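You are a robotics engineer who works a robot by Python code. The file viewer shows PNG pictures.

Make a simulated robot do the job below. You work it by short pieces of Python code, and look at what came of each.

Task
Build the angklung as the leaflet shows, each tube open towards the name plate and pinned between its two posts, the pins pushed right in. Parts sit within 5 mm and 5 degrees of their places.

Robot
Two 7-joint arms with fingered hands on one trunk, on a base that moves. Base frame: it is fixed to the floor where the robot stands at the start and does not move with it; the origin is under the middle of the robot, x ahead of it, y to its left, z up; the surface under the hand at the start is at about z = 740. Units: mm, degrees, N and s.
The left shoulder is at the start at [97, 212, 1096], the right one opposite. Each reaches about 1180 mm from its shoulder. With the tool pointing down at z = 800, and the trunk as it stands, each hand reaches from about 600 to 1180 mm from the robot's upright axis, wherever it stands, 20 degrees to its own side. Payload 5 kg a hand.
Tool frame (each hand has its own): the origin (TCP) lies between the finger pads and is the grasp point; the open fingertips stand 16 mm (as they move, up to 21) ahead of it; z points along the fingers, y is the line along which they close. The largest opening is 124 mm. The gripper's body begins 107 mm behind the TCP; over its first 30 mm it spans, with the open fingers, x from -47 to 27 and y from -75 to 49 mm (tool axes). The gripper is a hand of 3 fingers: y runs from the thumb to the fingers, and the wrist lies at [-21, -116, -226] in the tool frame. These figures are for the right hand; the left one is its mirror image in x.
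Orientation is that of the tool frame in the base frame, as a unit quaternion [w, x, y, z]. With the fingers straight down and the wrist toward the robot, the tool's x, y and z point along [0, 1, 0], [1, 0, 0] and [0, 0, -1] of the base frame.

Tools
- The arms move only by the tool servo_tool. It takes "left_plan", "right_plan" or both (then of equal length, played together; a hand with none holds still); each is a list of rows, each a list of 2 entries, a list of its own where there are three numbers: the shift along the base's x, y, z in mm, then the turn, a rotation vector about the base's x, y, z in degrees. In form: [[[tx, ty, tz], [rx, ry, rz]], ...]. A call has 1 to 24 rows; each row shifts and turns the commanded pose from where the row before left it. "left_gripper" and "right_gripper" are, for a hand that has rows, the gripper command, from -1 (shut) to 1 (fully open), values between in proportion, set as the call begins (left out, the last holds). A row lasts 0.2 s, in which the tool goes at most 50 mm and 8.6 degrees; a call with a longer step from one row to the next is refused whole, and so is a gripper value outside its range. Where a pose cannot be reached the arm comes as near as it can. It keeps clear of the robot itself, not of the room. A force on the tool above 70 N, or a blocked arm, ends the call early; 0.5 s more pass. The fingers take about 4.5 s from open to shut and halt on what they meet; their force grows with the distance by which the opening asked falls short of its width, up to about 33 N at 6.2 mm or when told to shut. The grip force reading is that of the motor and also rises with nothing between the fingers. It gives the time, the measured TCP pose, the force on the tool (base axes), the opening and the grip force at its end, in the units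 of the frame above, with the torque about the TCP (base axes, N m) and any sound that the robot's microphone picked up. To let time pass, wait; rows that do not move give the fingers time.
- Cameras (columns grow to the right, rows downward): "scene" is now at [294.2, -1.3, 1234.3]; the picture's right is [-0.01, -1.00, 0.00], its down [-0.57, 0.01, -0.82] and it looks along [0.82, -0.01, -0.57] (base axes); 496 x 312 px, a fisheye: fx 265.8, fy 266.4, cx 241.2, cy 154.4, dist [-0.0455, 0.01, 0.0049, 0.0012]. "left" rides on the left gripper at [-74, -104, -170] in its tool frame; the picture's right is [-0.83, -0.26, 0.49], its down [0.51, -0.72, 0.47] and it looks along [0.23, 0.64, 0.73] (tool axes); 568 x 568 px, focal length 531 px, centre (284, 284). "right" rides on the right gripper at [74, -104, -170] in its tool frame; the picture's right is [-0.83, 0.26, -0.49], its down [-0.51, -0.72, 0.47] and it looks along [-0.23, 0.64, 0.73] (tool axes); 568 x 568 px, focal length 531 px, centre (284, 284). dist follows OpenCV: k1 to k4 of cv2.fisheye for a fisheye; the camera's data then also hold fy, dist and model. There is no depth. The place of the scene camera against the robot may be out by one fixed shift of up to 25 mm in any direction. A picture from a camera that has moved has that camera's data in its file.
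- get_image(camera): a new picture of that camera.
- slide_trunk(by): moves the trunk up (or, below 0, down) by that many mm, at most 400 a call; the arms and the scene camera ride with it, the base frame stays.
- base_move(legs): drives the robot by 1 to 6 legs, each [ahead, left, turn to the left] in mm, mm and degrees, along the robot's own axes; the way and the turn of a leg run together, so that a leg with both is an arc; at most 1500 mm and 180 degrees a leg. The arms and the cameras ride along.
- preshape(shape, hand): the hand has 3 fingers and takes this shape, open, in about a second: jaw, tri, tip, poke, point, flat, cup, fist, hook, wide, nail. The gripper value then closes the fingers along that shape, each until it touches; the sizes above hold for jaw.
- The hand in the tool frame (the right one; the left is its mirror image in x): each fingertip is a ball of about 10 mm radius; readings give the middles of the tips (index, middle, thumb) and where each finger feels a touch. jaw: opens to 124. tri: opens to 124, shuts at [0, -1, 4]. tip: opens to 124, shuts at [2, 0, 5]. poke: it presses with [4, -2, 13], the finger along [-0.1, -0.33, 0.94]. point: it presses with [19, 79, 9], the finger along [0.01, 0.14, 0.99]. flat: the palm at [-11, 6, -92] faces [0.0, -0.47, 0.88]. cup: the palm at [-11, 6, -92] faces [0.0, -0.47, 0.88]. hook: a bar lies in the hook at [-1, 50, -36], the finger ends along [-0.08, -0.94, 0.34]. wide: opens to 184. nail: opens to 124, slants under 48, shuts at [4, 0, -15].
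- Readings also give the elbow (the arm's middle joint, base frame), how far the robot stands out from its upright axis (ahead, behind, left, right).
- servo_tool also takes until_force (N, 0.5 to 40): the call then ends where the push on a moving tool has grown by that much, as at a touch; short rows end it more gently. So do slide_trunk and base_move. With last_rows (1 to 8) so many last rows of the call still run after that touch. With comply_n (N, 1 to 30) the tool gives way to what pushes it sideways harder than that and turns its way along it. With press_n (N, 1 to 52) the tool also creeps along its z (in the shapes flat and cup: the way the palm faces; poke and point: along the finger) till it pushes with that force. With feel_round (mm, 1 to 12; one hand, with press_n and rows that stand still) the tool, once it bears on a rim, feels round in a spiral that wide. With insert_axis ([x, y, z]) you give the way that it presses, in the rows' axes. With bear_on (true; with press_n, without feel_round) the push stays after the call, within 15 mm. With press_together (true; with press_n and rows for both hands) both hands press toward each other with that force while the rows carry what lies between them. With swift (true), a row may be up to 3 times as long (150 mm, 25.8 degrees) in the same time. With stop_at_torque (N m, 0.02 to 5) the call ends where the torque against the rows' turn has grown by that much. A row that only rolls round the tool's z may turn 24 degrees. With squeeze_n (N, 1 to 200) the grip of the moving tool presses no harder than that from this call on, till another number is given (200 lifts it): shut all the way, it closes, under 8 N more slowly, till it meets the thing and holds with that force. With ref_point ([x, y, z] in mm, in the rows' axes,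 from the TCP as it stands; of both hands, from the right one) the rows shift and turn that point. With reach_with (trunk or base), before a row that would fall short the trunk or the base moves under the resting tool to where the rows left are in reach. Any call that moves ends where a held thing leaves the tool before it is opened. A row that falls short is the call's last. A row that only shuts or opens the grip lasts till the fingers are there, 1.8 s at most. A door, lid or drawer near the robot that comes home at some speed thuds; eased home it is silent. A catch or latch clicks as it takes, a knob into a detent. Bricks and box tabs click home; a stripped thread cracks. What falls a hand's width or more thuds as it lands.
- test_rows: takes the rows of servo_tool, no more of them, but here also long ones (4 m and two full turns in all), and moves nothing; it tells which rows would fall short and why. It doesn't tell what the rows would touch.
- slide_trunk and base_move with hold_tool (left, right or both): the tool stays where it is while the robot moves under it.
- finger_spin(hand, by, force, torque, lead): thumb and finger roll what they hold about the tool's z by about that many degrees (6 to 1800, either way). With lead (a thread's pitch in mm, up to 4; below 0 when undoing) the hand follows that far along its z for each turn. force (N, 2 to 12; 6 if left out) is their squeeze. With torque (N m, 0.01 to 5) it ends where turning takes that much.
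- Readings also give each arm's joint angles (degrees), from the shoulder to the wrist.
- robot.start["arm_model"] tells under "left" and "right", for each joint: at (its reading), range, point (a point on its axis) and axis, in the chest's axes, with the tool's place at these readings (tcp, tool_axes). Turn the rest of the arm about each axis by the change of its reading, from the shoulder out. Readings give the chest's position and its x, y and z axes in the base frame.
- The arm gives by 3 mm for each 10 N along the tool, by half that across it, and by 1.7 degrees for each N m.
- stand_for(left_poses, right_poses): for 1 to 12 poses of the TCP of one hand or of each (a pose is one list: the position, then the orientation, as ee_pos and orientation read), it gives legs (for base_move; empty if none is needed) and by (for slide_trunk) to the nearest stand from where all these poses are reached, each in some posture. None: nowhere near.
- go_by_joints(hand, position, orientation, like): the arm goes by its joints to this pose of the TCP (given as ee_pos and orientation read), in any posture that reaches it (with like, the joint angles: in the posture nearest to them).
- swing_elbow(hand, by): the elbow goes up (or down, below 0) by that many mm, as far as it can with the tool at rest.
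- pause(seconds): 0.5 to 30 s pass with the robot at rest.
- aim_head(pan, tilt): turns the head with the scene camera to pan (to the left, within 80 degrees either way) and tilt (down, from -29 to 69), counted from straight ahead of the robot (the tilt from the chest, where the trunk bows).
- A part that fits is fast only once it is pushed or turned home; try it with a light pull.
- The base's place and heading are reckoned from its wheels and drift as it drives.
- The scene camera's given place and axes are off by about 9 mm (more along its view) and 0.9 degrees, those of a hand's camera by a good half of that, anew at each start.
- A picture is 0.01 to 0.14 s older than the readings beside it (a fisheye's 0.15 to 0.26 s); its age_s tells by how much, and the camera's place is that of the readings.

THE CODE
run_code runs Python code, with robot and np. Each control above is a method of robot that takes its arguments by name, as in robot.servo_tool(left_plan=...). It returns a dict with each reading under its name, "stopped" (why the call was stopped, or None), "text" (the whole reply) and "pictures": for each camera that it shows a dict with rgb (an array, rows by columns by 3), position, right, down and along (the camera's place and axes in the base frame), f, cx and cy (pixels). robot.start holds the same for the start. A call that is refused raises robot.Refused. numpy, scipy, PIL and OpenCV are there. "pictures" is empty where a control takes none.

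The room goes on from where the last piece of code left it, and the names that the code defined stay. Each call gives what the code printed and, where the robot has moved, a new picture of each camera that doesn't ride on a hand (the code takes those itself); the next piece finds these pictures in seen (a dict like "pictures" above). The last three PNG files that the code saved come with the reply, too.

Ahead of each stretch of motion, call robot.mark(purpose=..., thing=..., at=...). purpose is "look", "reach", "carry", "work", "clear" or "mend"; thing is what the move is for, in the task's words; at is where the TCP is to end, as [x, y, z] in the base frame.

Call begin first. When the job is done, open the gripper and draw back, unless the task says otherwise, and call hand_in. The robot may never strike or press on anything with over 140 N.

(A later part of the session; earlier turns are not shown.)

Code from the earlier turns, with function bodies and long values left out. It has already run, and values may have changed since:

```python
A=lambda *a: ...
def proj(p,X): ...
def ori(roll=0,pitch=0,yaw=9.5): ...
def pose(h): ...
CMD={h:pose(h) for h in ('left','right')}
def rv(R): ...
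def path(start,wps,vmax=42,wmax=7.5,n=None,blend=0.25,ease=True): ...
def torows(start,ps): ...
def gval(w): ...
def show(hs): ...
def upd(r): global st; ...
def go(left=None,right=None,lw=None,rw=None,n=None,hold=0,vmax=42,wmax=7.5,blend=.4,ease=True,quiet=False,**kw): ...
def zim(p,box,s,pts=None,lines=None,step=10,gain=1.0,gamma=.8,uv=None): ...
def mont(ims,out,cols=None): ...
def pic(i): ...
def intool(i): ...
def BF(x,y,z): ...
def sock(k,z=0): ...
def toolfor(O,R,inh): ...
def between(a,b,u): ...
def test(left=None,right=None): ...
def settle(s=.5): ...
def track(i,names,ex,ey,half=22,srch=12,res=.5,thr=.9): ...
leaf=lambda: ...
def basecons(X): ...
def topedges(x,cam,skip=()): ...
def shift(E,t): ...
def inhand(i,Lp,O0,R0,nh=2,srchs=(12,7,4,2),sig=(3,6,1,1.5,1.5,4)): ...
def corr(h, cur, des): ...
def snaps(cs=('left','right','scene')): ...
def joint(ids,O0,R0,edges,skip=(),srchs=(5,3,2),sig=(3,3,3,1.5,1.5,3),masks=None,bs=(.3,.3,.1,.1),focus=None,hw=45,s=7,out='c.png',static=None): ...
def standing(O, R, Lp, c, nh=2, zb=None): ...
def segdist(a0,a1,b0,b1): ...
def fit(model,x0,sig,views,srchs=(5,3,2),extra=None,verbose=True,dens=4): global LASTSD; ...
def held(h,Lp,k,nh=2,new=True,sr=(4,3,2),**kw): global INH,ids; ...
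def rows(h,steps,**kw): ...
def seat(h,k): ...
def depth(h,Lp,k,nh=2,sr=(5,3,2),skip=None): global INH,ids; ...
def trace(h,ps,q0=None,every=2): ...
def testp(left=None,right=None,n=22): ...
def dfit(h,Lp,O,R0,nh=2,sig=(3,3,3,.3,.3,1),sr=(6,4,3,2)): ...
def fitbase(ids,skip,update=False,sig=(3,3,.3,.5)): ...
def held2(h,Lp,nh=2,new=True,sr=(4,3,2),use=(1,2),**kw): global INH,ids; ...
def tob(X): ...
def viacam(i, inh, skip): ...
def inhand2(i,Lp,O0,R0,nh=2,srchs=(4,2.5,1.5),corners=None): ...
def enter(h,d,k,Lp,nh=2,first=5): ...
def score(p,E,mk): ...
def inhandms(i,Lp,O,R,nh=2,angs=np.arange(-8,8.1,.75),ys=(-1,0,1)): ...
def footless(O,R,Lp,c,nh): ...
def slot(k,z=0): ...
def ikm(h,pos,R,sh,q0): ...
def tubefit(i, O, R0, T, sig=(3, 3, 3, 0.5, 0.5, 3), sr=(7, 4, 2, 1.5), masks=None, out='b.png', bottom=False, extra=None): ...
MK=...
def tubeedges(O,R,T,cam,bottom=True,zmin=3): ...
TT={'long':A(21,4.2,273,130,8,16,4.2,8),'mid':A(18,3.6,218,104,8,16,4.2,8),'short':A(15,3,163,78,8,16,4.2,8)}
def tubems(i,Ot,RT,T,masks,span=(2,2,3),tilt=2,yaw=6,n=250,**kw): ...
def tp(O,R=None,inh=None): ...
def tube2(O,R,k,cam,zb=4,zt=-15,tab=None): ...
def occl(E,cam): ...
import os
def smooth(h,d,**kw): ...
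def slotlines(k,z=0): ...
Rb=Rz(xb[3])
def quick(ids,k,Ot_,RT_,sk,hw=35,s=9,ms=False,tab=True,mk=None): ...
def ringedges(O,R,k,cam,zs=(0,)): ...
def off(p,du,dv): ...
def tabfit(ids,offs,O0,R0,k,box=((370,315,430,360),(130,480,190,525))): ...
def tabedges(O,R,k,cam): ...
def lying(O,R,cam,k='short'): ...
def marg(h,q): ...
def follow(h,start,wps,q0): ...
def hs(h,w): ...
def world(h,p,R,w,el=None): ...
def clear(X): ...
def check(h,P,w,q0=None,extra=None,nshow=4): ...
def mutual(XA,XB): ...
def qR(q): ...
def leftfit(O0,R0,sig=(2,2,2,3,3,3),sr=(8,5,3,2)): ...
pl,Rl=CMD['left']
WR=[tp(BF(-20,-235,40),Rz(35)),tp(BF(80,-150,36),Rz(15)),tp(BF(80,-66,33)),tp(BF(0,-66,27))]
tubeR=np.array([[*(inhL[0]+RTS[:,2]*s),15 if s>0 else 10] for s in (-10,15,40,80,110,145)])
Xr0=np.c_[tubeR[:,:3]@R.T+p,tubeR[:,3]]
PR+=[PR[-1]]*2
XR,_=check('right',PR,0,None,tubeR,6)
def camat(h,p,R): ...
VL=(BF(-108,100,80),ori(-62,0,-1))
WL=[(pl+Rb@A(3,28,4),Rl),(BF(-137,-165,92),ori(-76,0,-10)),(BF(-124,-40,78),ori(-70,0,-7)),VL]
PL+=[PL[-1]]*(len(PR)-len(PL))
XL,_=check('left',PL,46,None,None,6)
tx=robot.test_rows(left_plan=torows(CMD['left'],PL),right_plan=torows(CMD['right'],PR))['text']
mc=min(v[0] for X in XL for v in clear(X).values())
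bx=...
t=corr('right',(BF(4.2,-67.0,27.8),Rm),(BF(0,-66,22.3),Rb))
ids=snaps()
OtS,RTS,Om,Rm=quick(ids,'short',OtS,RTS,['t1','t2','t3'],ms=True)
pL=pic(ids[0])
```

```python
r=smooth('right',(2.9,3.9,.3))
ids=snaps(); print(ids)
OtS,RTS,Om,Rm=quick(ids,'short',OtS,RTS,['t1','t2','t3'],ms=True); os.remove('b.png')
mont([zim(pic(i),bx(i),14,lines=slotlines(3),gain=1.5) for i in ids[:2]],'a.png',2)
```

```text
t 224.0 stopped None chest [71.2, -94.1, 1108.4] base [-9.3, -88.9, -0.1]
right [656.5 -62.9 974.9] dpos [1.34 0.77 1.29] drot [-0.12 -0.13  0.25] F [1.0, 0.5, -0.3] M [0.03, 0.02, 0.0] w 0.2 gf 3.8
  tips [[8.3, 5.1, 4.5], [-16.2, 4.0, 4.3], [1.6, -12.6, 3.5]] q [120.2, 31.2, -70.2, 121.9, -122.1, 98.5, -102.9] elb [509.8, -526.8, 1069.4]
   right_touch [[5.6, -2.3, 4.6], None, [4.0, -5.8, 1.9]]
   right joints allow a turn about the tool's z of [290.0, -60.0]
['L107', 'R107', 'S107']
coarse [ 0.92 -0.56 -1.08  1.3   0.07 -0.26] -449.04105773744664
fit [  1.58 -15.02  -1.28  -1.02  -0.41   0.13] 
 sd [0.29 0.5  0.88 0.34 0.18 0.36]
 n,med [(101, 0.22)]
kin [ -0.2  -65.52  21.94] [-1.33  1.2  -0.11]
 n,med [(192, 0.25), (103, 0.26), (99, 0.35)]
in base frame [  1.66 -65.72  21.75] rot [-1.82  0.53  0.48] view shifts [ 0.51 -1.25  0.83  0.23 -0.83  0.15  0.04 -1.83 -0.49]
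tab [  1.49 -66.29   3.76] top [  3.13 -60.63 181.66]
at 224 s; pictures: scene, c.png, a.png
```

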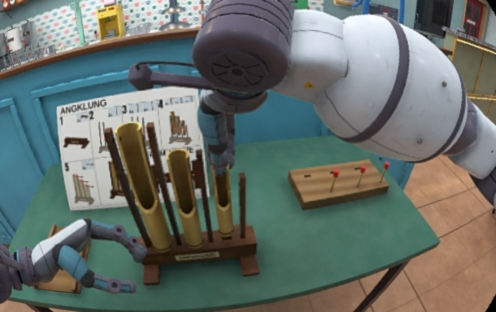

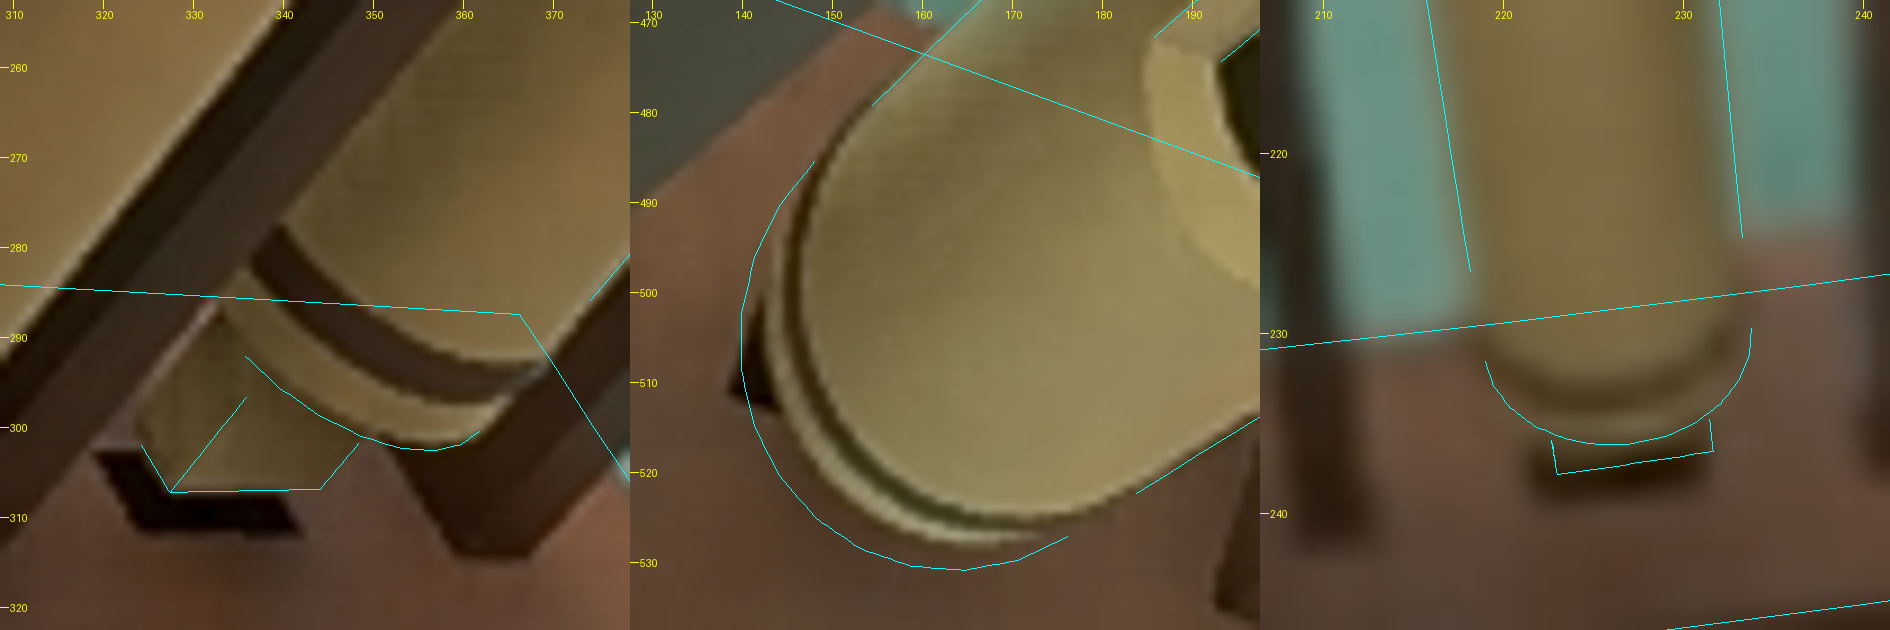

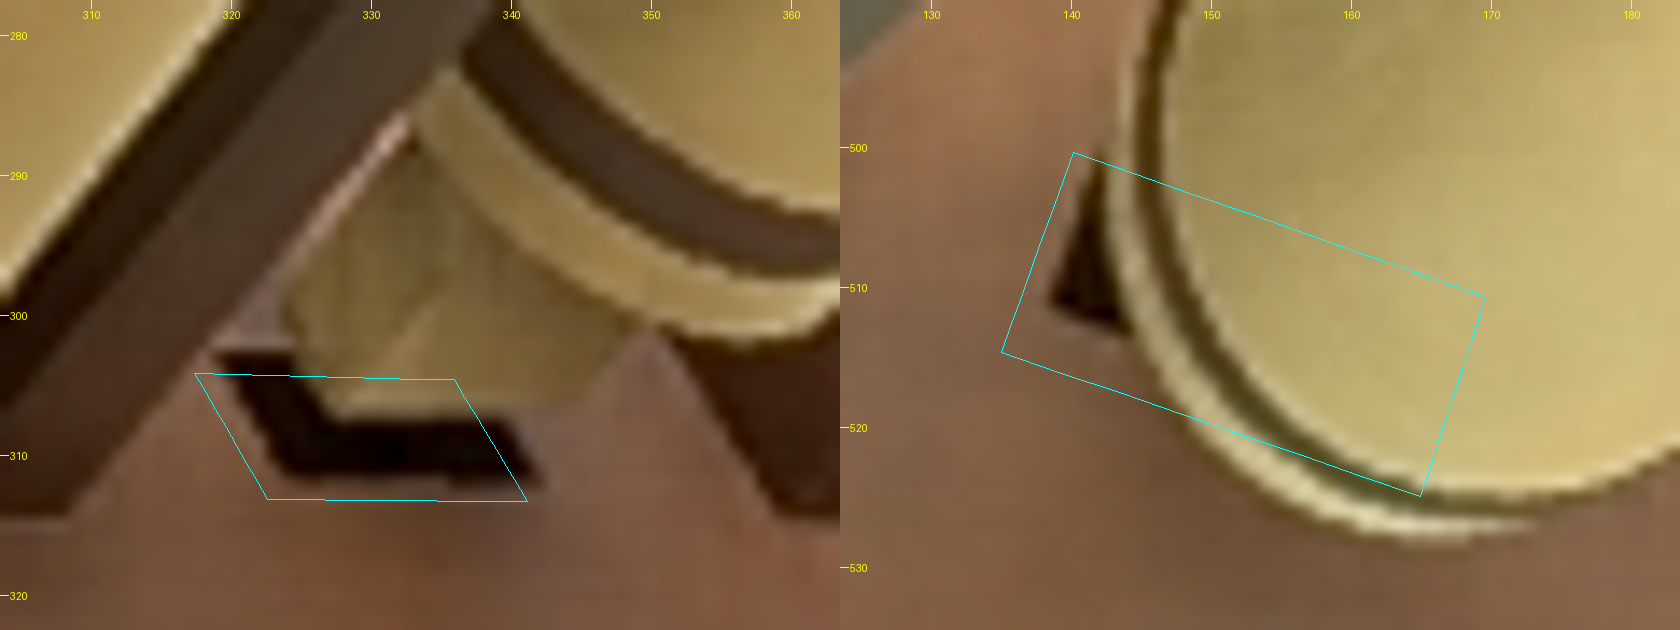

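```python
z0=pose('right')[0][2]
r=rows('right',[Rb@A(-.18,.4,-.1)]*4+[(0,0,-.9)]*6,until_force=2.5)
ids=snaps(); print(ids, z0-pose('right')[0][2])
OtS,RTS,Om,Rm=quick(ids,'short',OtS,RTS,['t1','t2','t3'],ms=True); os.remove('b.png')
mont([zim(pic(i),bx(i),14,lines=slotlines(3),gain=1.5) for i in ids[:2]],'a.png',2)
```

```text
t 226.4 stopped None chest [71.3, -94.0, 1108.4] base [-9.3, -88.9, -0.1]
right [654.4 -61.5 969.6] dpos [0.21 0.71 1.79] drot [-0.12 -0.13  0.25] F [0.2, -0.1, -0.3] M [-0.02, -0.01, -0.02] w 0.2 gf 2.9
  tips [[8.3, 5.1, 4.5], [-16.2, 4.0, 4.3], [1.6, -12.6, 3.5]] q [119.8, 31.2, -70.6, 122.2, -122.6, 98.4, -102.6] elb [511.7, -525.1, 1063.9]
   right_touch [[5.5, -1.8, 3.9], None, [3.4, -5.8, 3.0]]
   right joints allow a turn about the tool's z of [290.0, -60.0]
['L108', 'R108', 'S108'] 5.2999999999999545
coarse [ 1.02 -0.87 -2.01  2.13  1.73  0.29] -451.71086728231893
fit [  2.79 -16.85  -4.35   0.12   0.8   -2.13] 
 sd [0.27 0.48 0.83 0.36 0.25 0.36]
 n,med [(110, 0.43)]
kin [ -9.49 -55.46  19.97] [1.27 3.22 1.89]
 n,med [(159, 0.47), (110, 0.26), (85, 0.29)]
in base frame [ -6.28 -58.74  19.65] rot [0.31 2.63 3.48] view shifts [ 0.9  -0.82  0.57 -0.72  0.47  0.12 -0.81  1.56 -0.1 ]
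tab [ -7.11 -58.67   1.67] top [  1.08 -59.38 179.48]
at 226 s; pictures: scene, c.png, a.png
```

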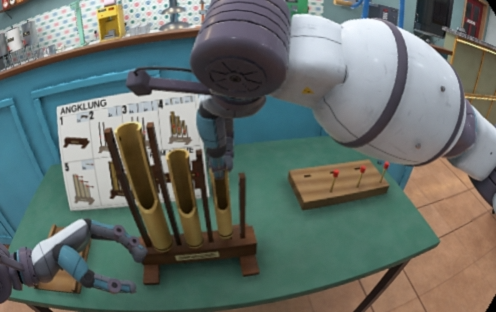

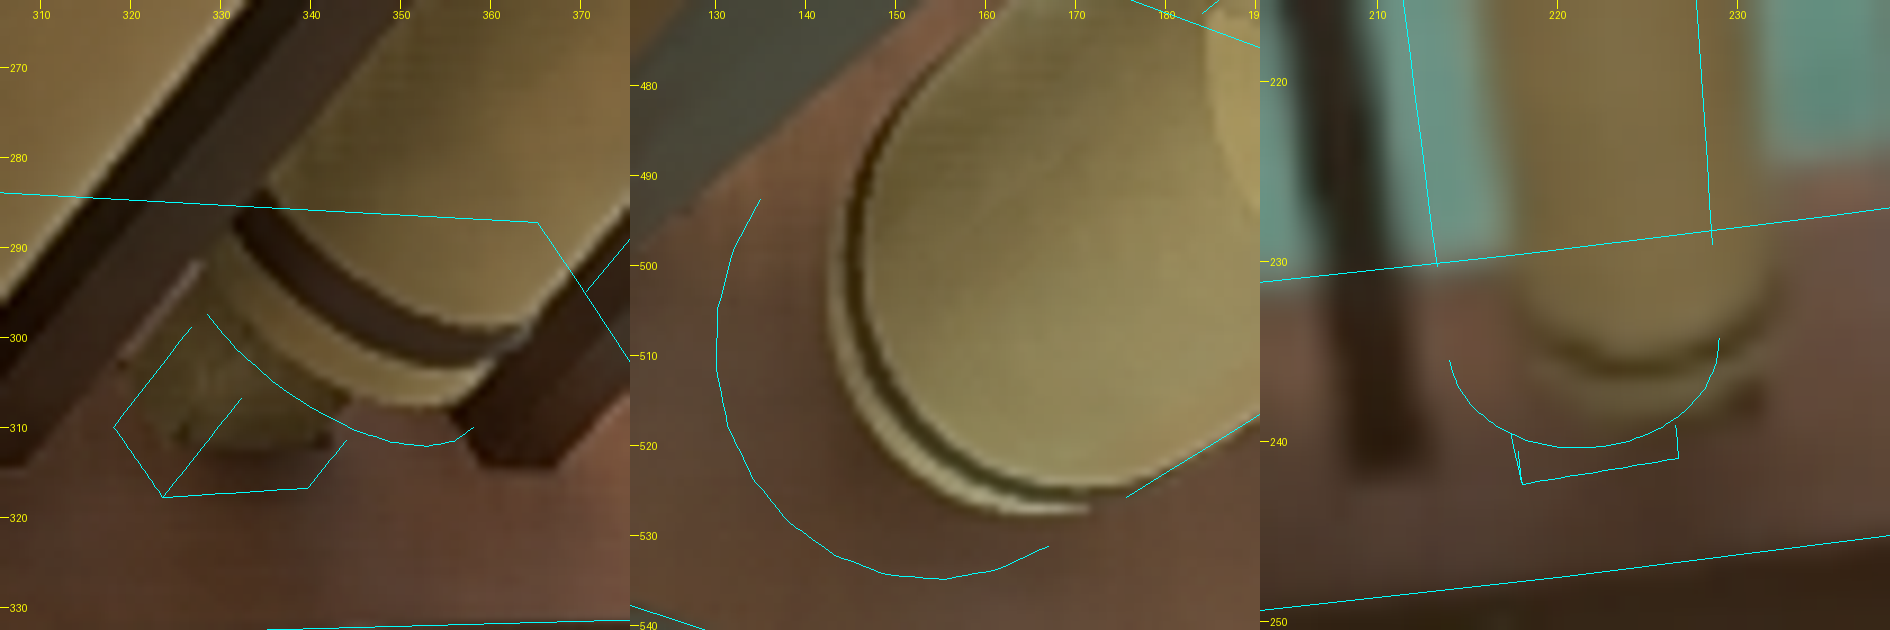

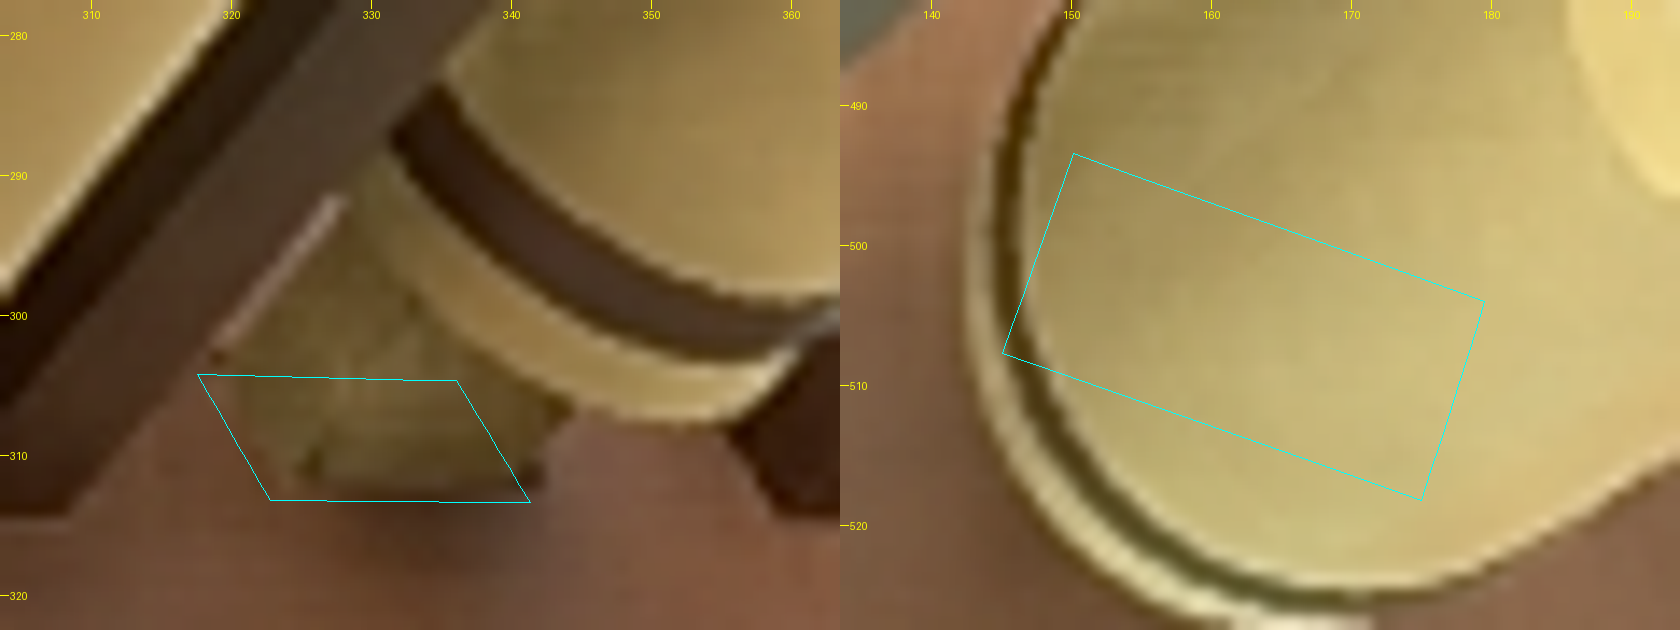

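```python
r=rows('right',[(0,-.6,-1.5),(-.1,-1,-1.5),(-.2,-1.3,-2),(-.2,-1.3,-2),(-.2,-1.2,-2),(0,0,-2)]+[(0,0,-1.2)]*8,until_force=2.5)
print('went',z0-pose('right')[0][2])
ids=snaps(); print(ids); p,R=pose('right')
OtS,RTS,Om,Rm=quick(ids,'short',A(1.3,-14.8,-1.5),R.T@Rb,['t1','t2','t3'],ms=True)
```

```text
t 229.7 stopped stopped in row 14 (right hand): the force on the tool changed by as much as was asked; the commanded pose now lies on the row's line, as far along as the tool got chest [71.2, -94.0, 1108.4] base [-9.3, -88.9, -0.1]
right [653.1 -67.1 952.8] dpos [-0.39  0.51  5.59] drot [-0.12 -0.13  0.25] F [0.4, 0.4, 0.7] M [0.01, 0.02, 0.02] w 0.2 gf 4.5
  tips [[8.6, 5.7, 5.7], [-16.2, 4.0, 4.3], [-0.2, -12.1, 2.2]] q [118.5, 32.1, -71.5, 123.1, -124.0, 97.4, -102.3] elb [506.1, -531.4, 1054.6]
   right_touch [[6.2, -1.3, 4.9], None, [3.3, -5.7, 2.2]]
   right joints allow a turn about the tool's z of [300.0, -60.0]
   stopped in row 14 (right hand) the force on the tool changed by as much as was asked; the commanded pose now lies on the row's line, as far along as the tool got
went 22.100000000000023
['L109', 'R109', 'S109']
coarse [ 0.49  0.77 -1.6   2.06  0.3  -1.33] -431.79252224793066
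fit [  1.25 -14.42  -2.41  -1.54  -0.48   0.78] 
 sd [0.3  0.52 0.85 0.32 0.18 0.36]
 n,med [(102, 0.19)]
kin [ -1.76 -66.21   0.88] [-0.15  0.51  0.57]
 n,med [(177, 0.23), (123, 0.16), (91, 0.27)]
in base frame [  2.31 -66.49  -1.08] rot [-0.24  0.14  0.39] view shifts [-0.65 -2.24  2.76 -0.44 -0.18  0.28 -0.08 -0.53 -0.39]
tab [  2.26 -66.57 -19.08] top [  2.7  -65.81 158.91]
at 230 s; pictures: scene, b.png, c.png
```

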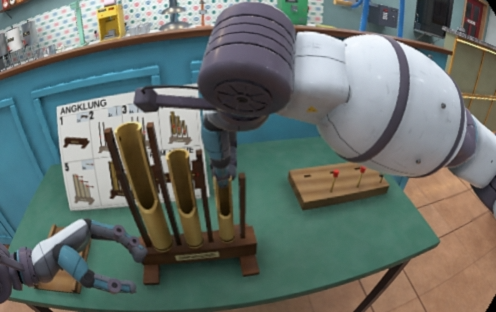

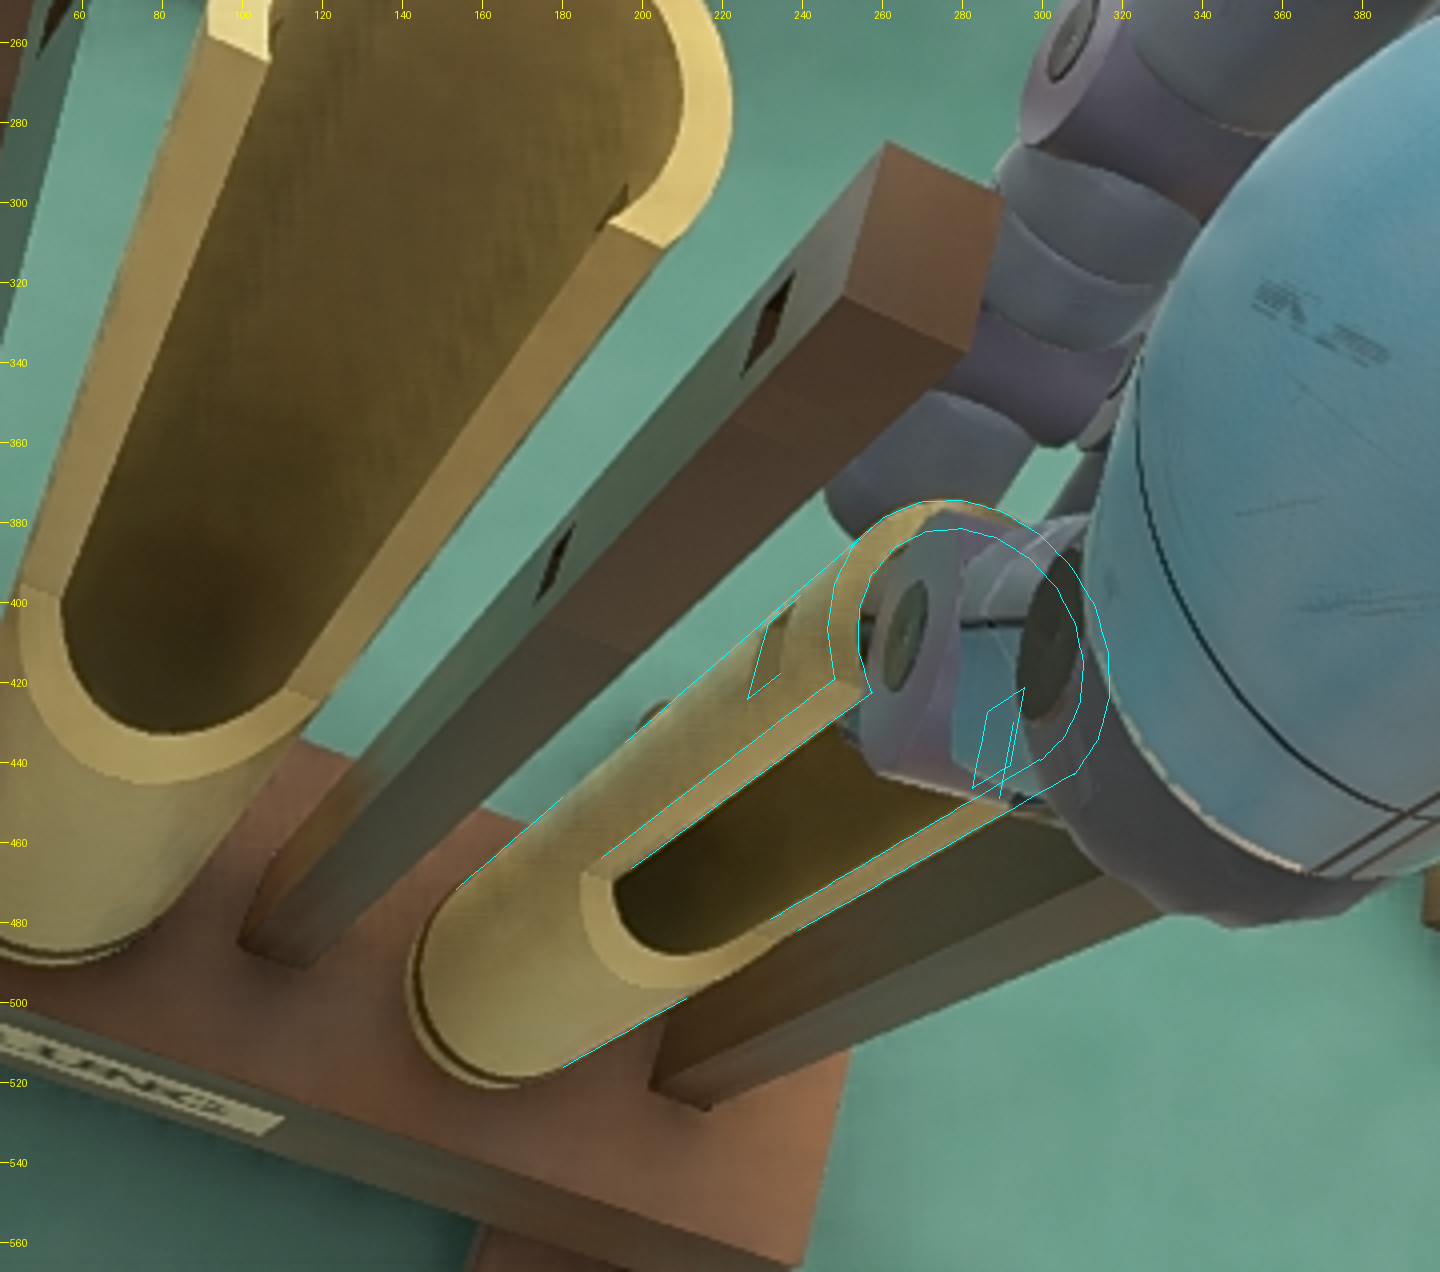

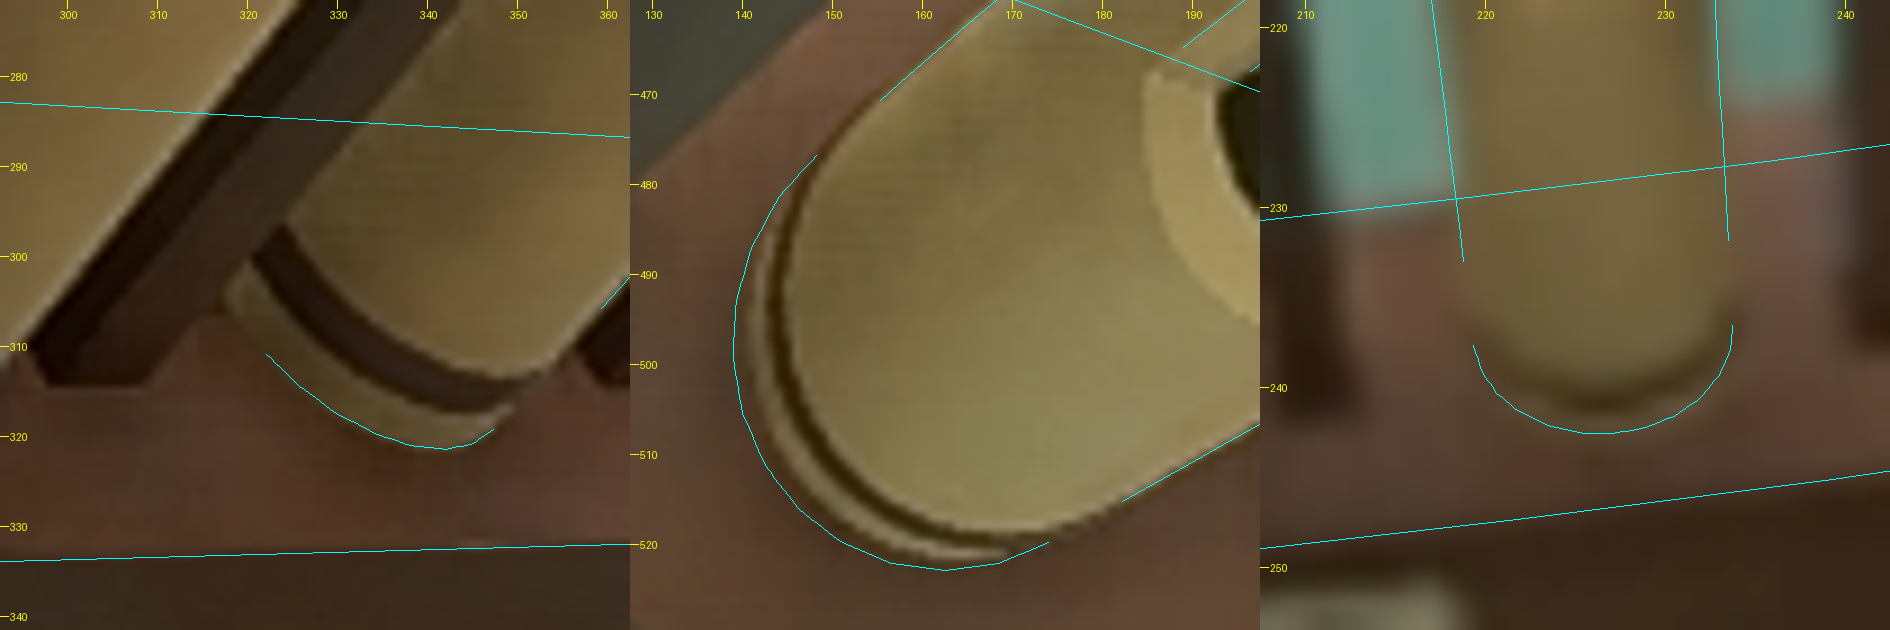

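```python
p,R=CMD['right']
robot.mark(purpose='clear',thing='short tube',at=(p+A(6,1,45)).round(0).tolist())
r=rows('right',[R@A(.2,3.2,-.8),R@A(.1,2.8,-.8)]+[(0,0,0)]*3,right_gripper=gval(14))
ids=snaps(); p,R=pose('right')
o1,r1=tubems(ids[1],A(1,-20,0),R.T@Rb,TT['short'],MK,span=(3,3,3),tilt=1); print(o1,rv(Rb.T@R@r1))
mont([zim(pic(i),(300,280,380,340),8,gain=1.5) for i in ('L109',ids[0])],'a.png',2)
```

```text
t 231.2 stopped None chest [71.2, -94.1, 1108.4] base [-9.3, -88.9, -0.1]
right [660.3 -66.2 955. ] dpos [1.24 0.1  0.61] drot [-0.12 -0.13  0.25] F [0.8, 0.0, 0.1] M [0.04, 0.03, 0.01] w 18.6 gf 0.0
  tips [[9.3, 16.4, 4.6], [-16.1, 15.4, 4.9], [0.9, -22.5, 3.9]] q [118.7, 31.9, -71.4, 122.0, -124.0, 97.0, -103.0] elb [505.7, -528.8, 1055.9]
   left_mean force [-0.1, 0.06, -0.1]
   right_mean force [0.2, 0.06, -0.27]
   right_touch [None, None, [0.7, -24.7, 0.5]]
   right joints allow a turn about the tool's z of [300.0, -60.0]
coarse [ 0.4  -2.9   1.81  0.5  -0.09 -0.26] -475.8496711859953
fit [  1.86 -24.07   0.5   -0.93  -0.24   0.72] 
 sd [0.23 0.35 0.68 0.28 0.18 0.28]
 n,med [(110, 0.15)]
[  1.86 -24.07   0.5 ] [-0.35 -0.38 -0.48]
at 231 s; pictures: scene, b.png, a.png
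```

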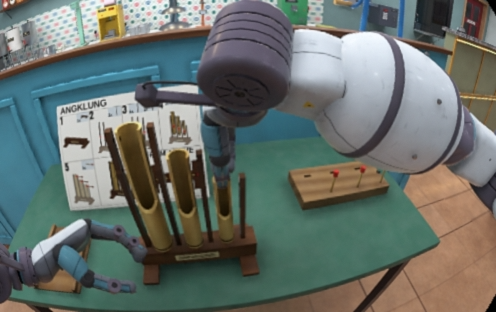

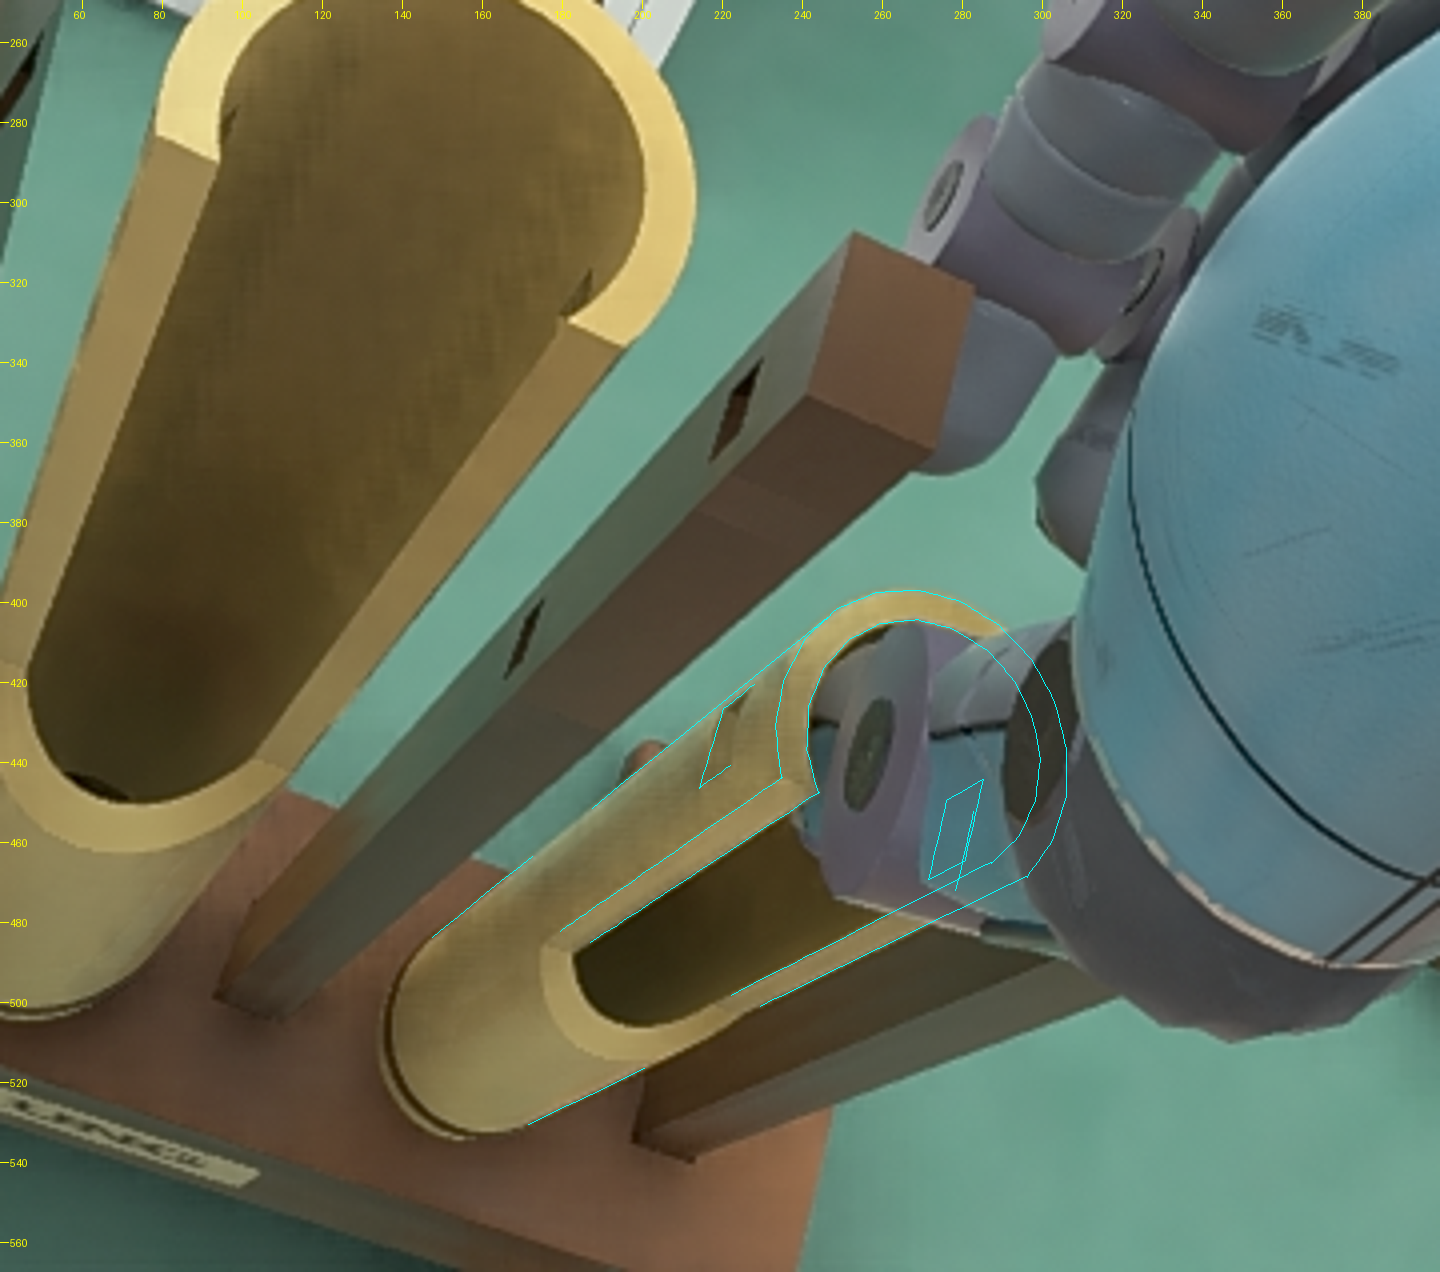

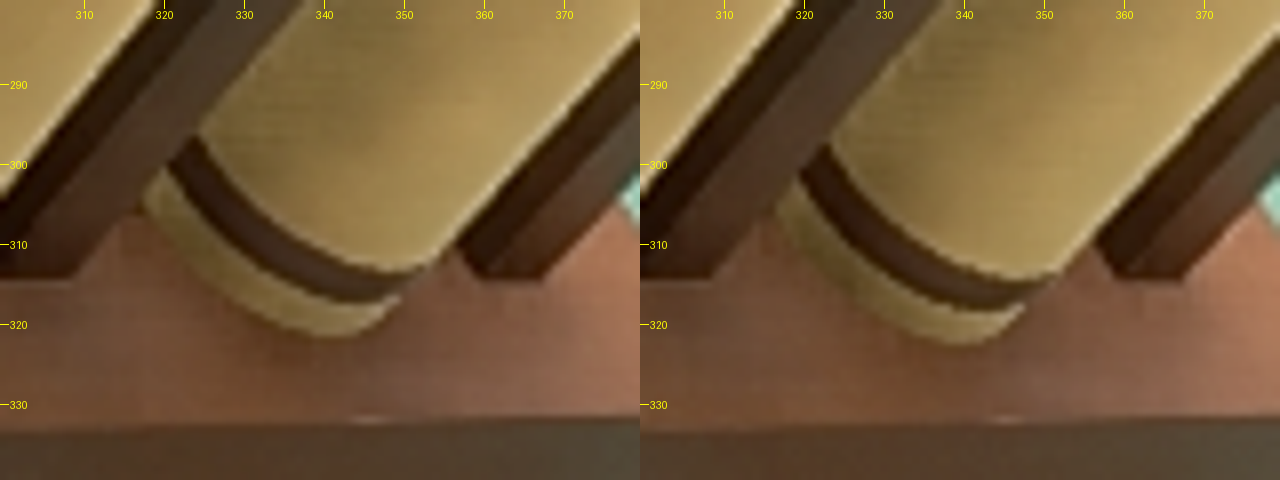

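```python
R=CMD['right'][1]; Lref=ids[0]
r=rows('right',[R@A(.2,0,0)+A(0,0,1)]*5)
ids=snaps(); p,R=pose('right')
o1,r1=tubems(ids[1],A(1,-24,3),R.T@Rb,TT['short'],MK,span=(3,3,4),tilt=1); print(o1,rv(Rb.T@R@r1))
mont([zim(pic(i),(300,280,380,340),8,gain=1.5) for i in (Lref,ids[0])],'a.png',2)
```

```text
t 232.6 stopped None chest [71.2, -94.2, 1108.4] base [-9.3, -88.9, -0.1]
right [660.7 -64.4 958.9] dpos [ 1.74  0.91 -0.54] drot [-0.12 -0.3   0.25] F [-0.6, -0.7, -0.2] M [-0.03, 0.02, 0.0] w 14.3 gf 0.1
  tips [[9.3, 16.4, 4.6], [-16.1, 15.4, 4.9], [0.0, -17.6, 4.0]] q [119.0, 31.7, -71.2, 121.9, -123.6, 97.3, -103.1] elb [509.8, -530.9, 1060.0]
   right joints allow a turn about the tool's z of [300.0, -60.0]
coarse [ 1.54  2.73 -3.84 -0.24 -0.99  1.17] -480.68249193274033
fit [  2.19 -20.86   0.57   0.65   0.45   0.12] 
 sd [0.3  0.48 0.89 0.32 0.19 0.33]
 n,med [(112, 0.18)]
[  2.19 -20.86   0.57] [-0.51  0.5  -1.27]
at 233 s; pictures: scene, b.png, a.png
```

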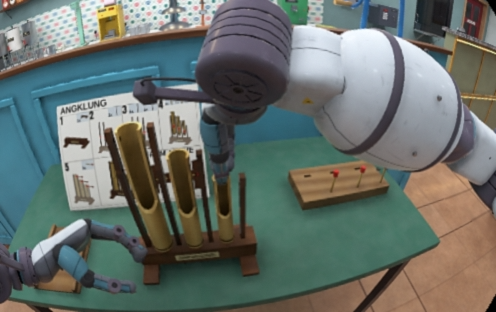

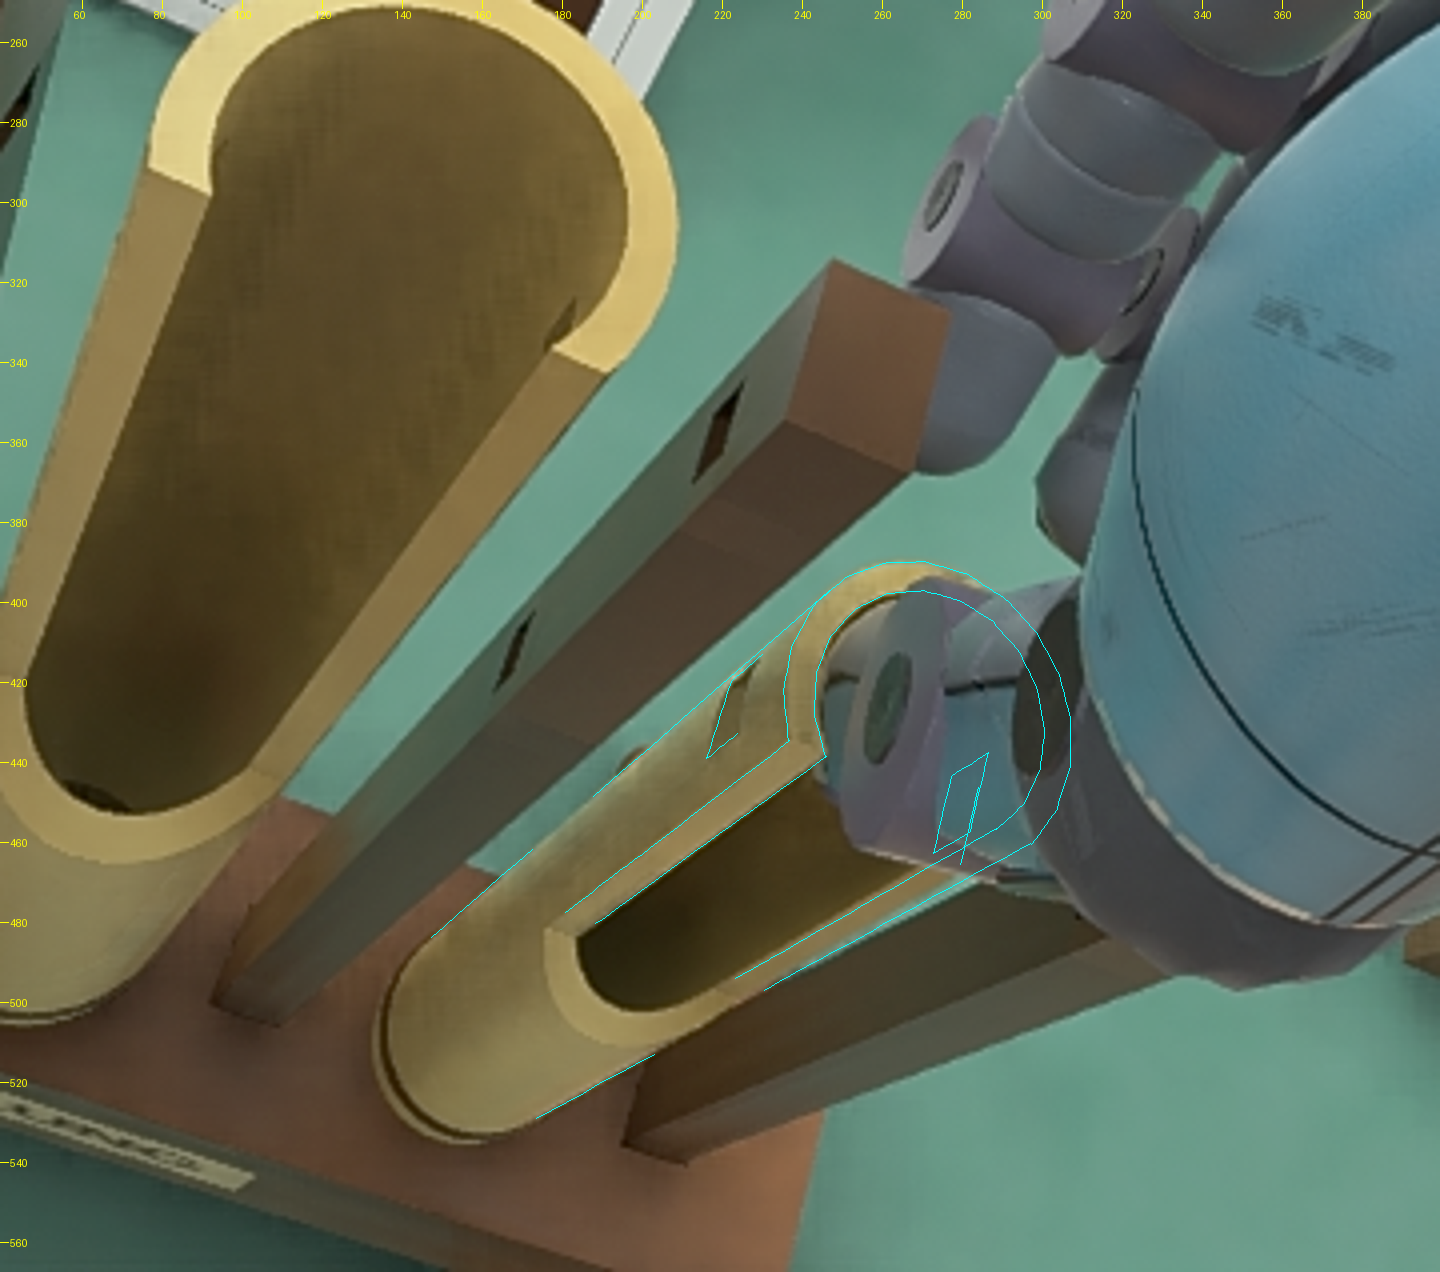

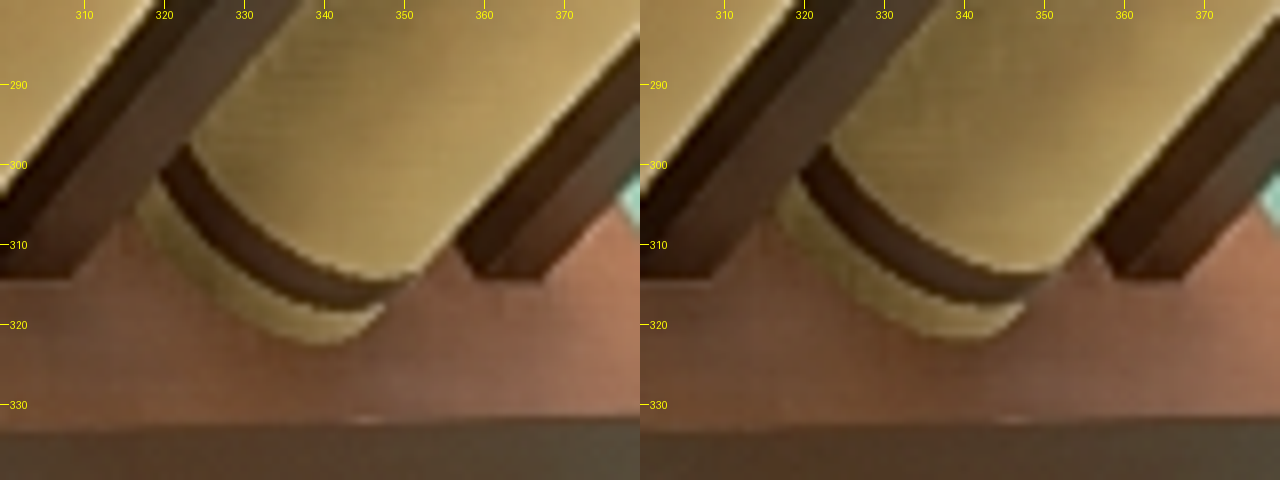

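```python
R=CMD['right'][1]
r=rows('right',[R@A(0,-1,0)+A(0,0,1.8)]*3+[(0,0,1.8)]*2)
ids=snaps(); p,R=pose('right')
o1,r1=tubems(ids[1],A(1,-20,11),R.T@Rb,TT['short'],MK,span=(3,3,5),tilt=1); print(o1,rv(Rb.T@R@r1),tob(p+R@o1))
mont([zim(pic(i),(300,280,380,340),8,gain=1.5) for i in (Lref,ids[0])],'a.png',2)
```

```text
t 234.0 stopped None chest [71.2, -94.2, 1108.4] base [-9.3, -88.9, -0.1]
right [657.9 -65.7 967.3] dpos [ 1.92 -0.11 -1.14] drot [-0.12 -0.3   0.25] F [0.4, 0.7, -0.1] M [0.0, -0.03, -0.01] w 14.3 gf 0.1
  tips [[9.3, 16.4, 4.6], [-16.1, 15.4, 4.9], [0.0, -17.6, 4.0]] q [119.6, 31.6, -70.7, 122.0, -122.7, 97.9, -103.0] elb [510.1, -532.3, 1065.8]
   right joints allow a turn about the tool's z of [290.0, -60.0]
coarse [ 0.41 -1.91 -3.04  0.89  0.81  0.86] -468.51910686243656
fit [ -0.17 -19.72  12.37  -0.91  -0.76  -0.15] 
 sd [0.27 0.4  0.86 0.32 0.21 0.31]
 n,med [(107, 0.16)]
[ -0.17 -19.72  12.37] [ 0.06 -0.   -0.72] [ -0.68 -65.68 160.5 ]
at 234 s; pictures: scene, b.png, a.png
```

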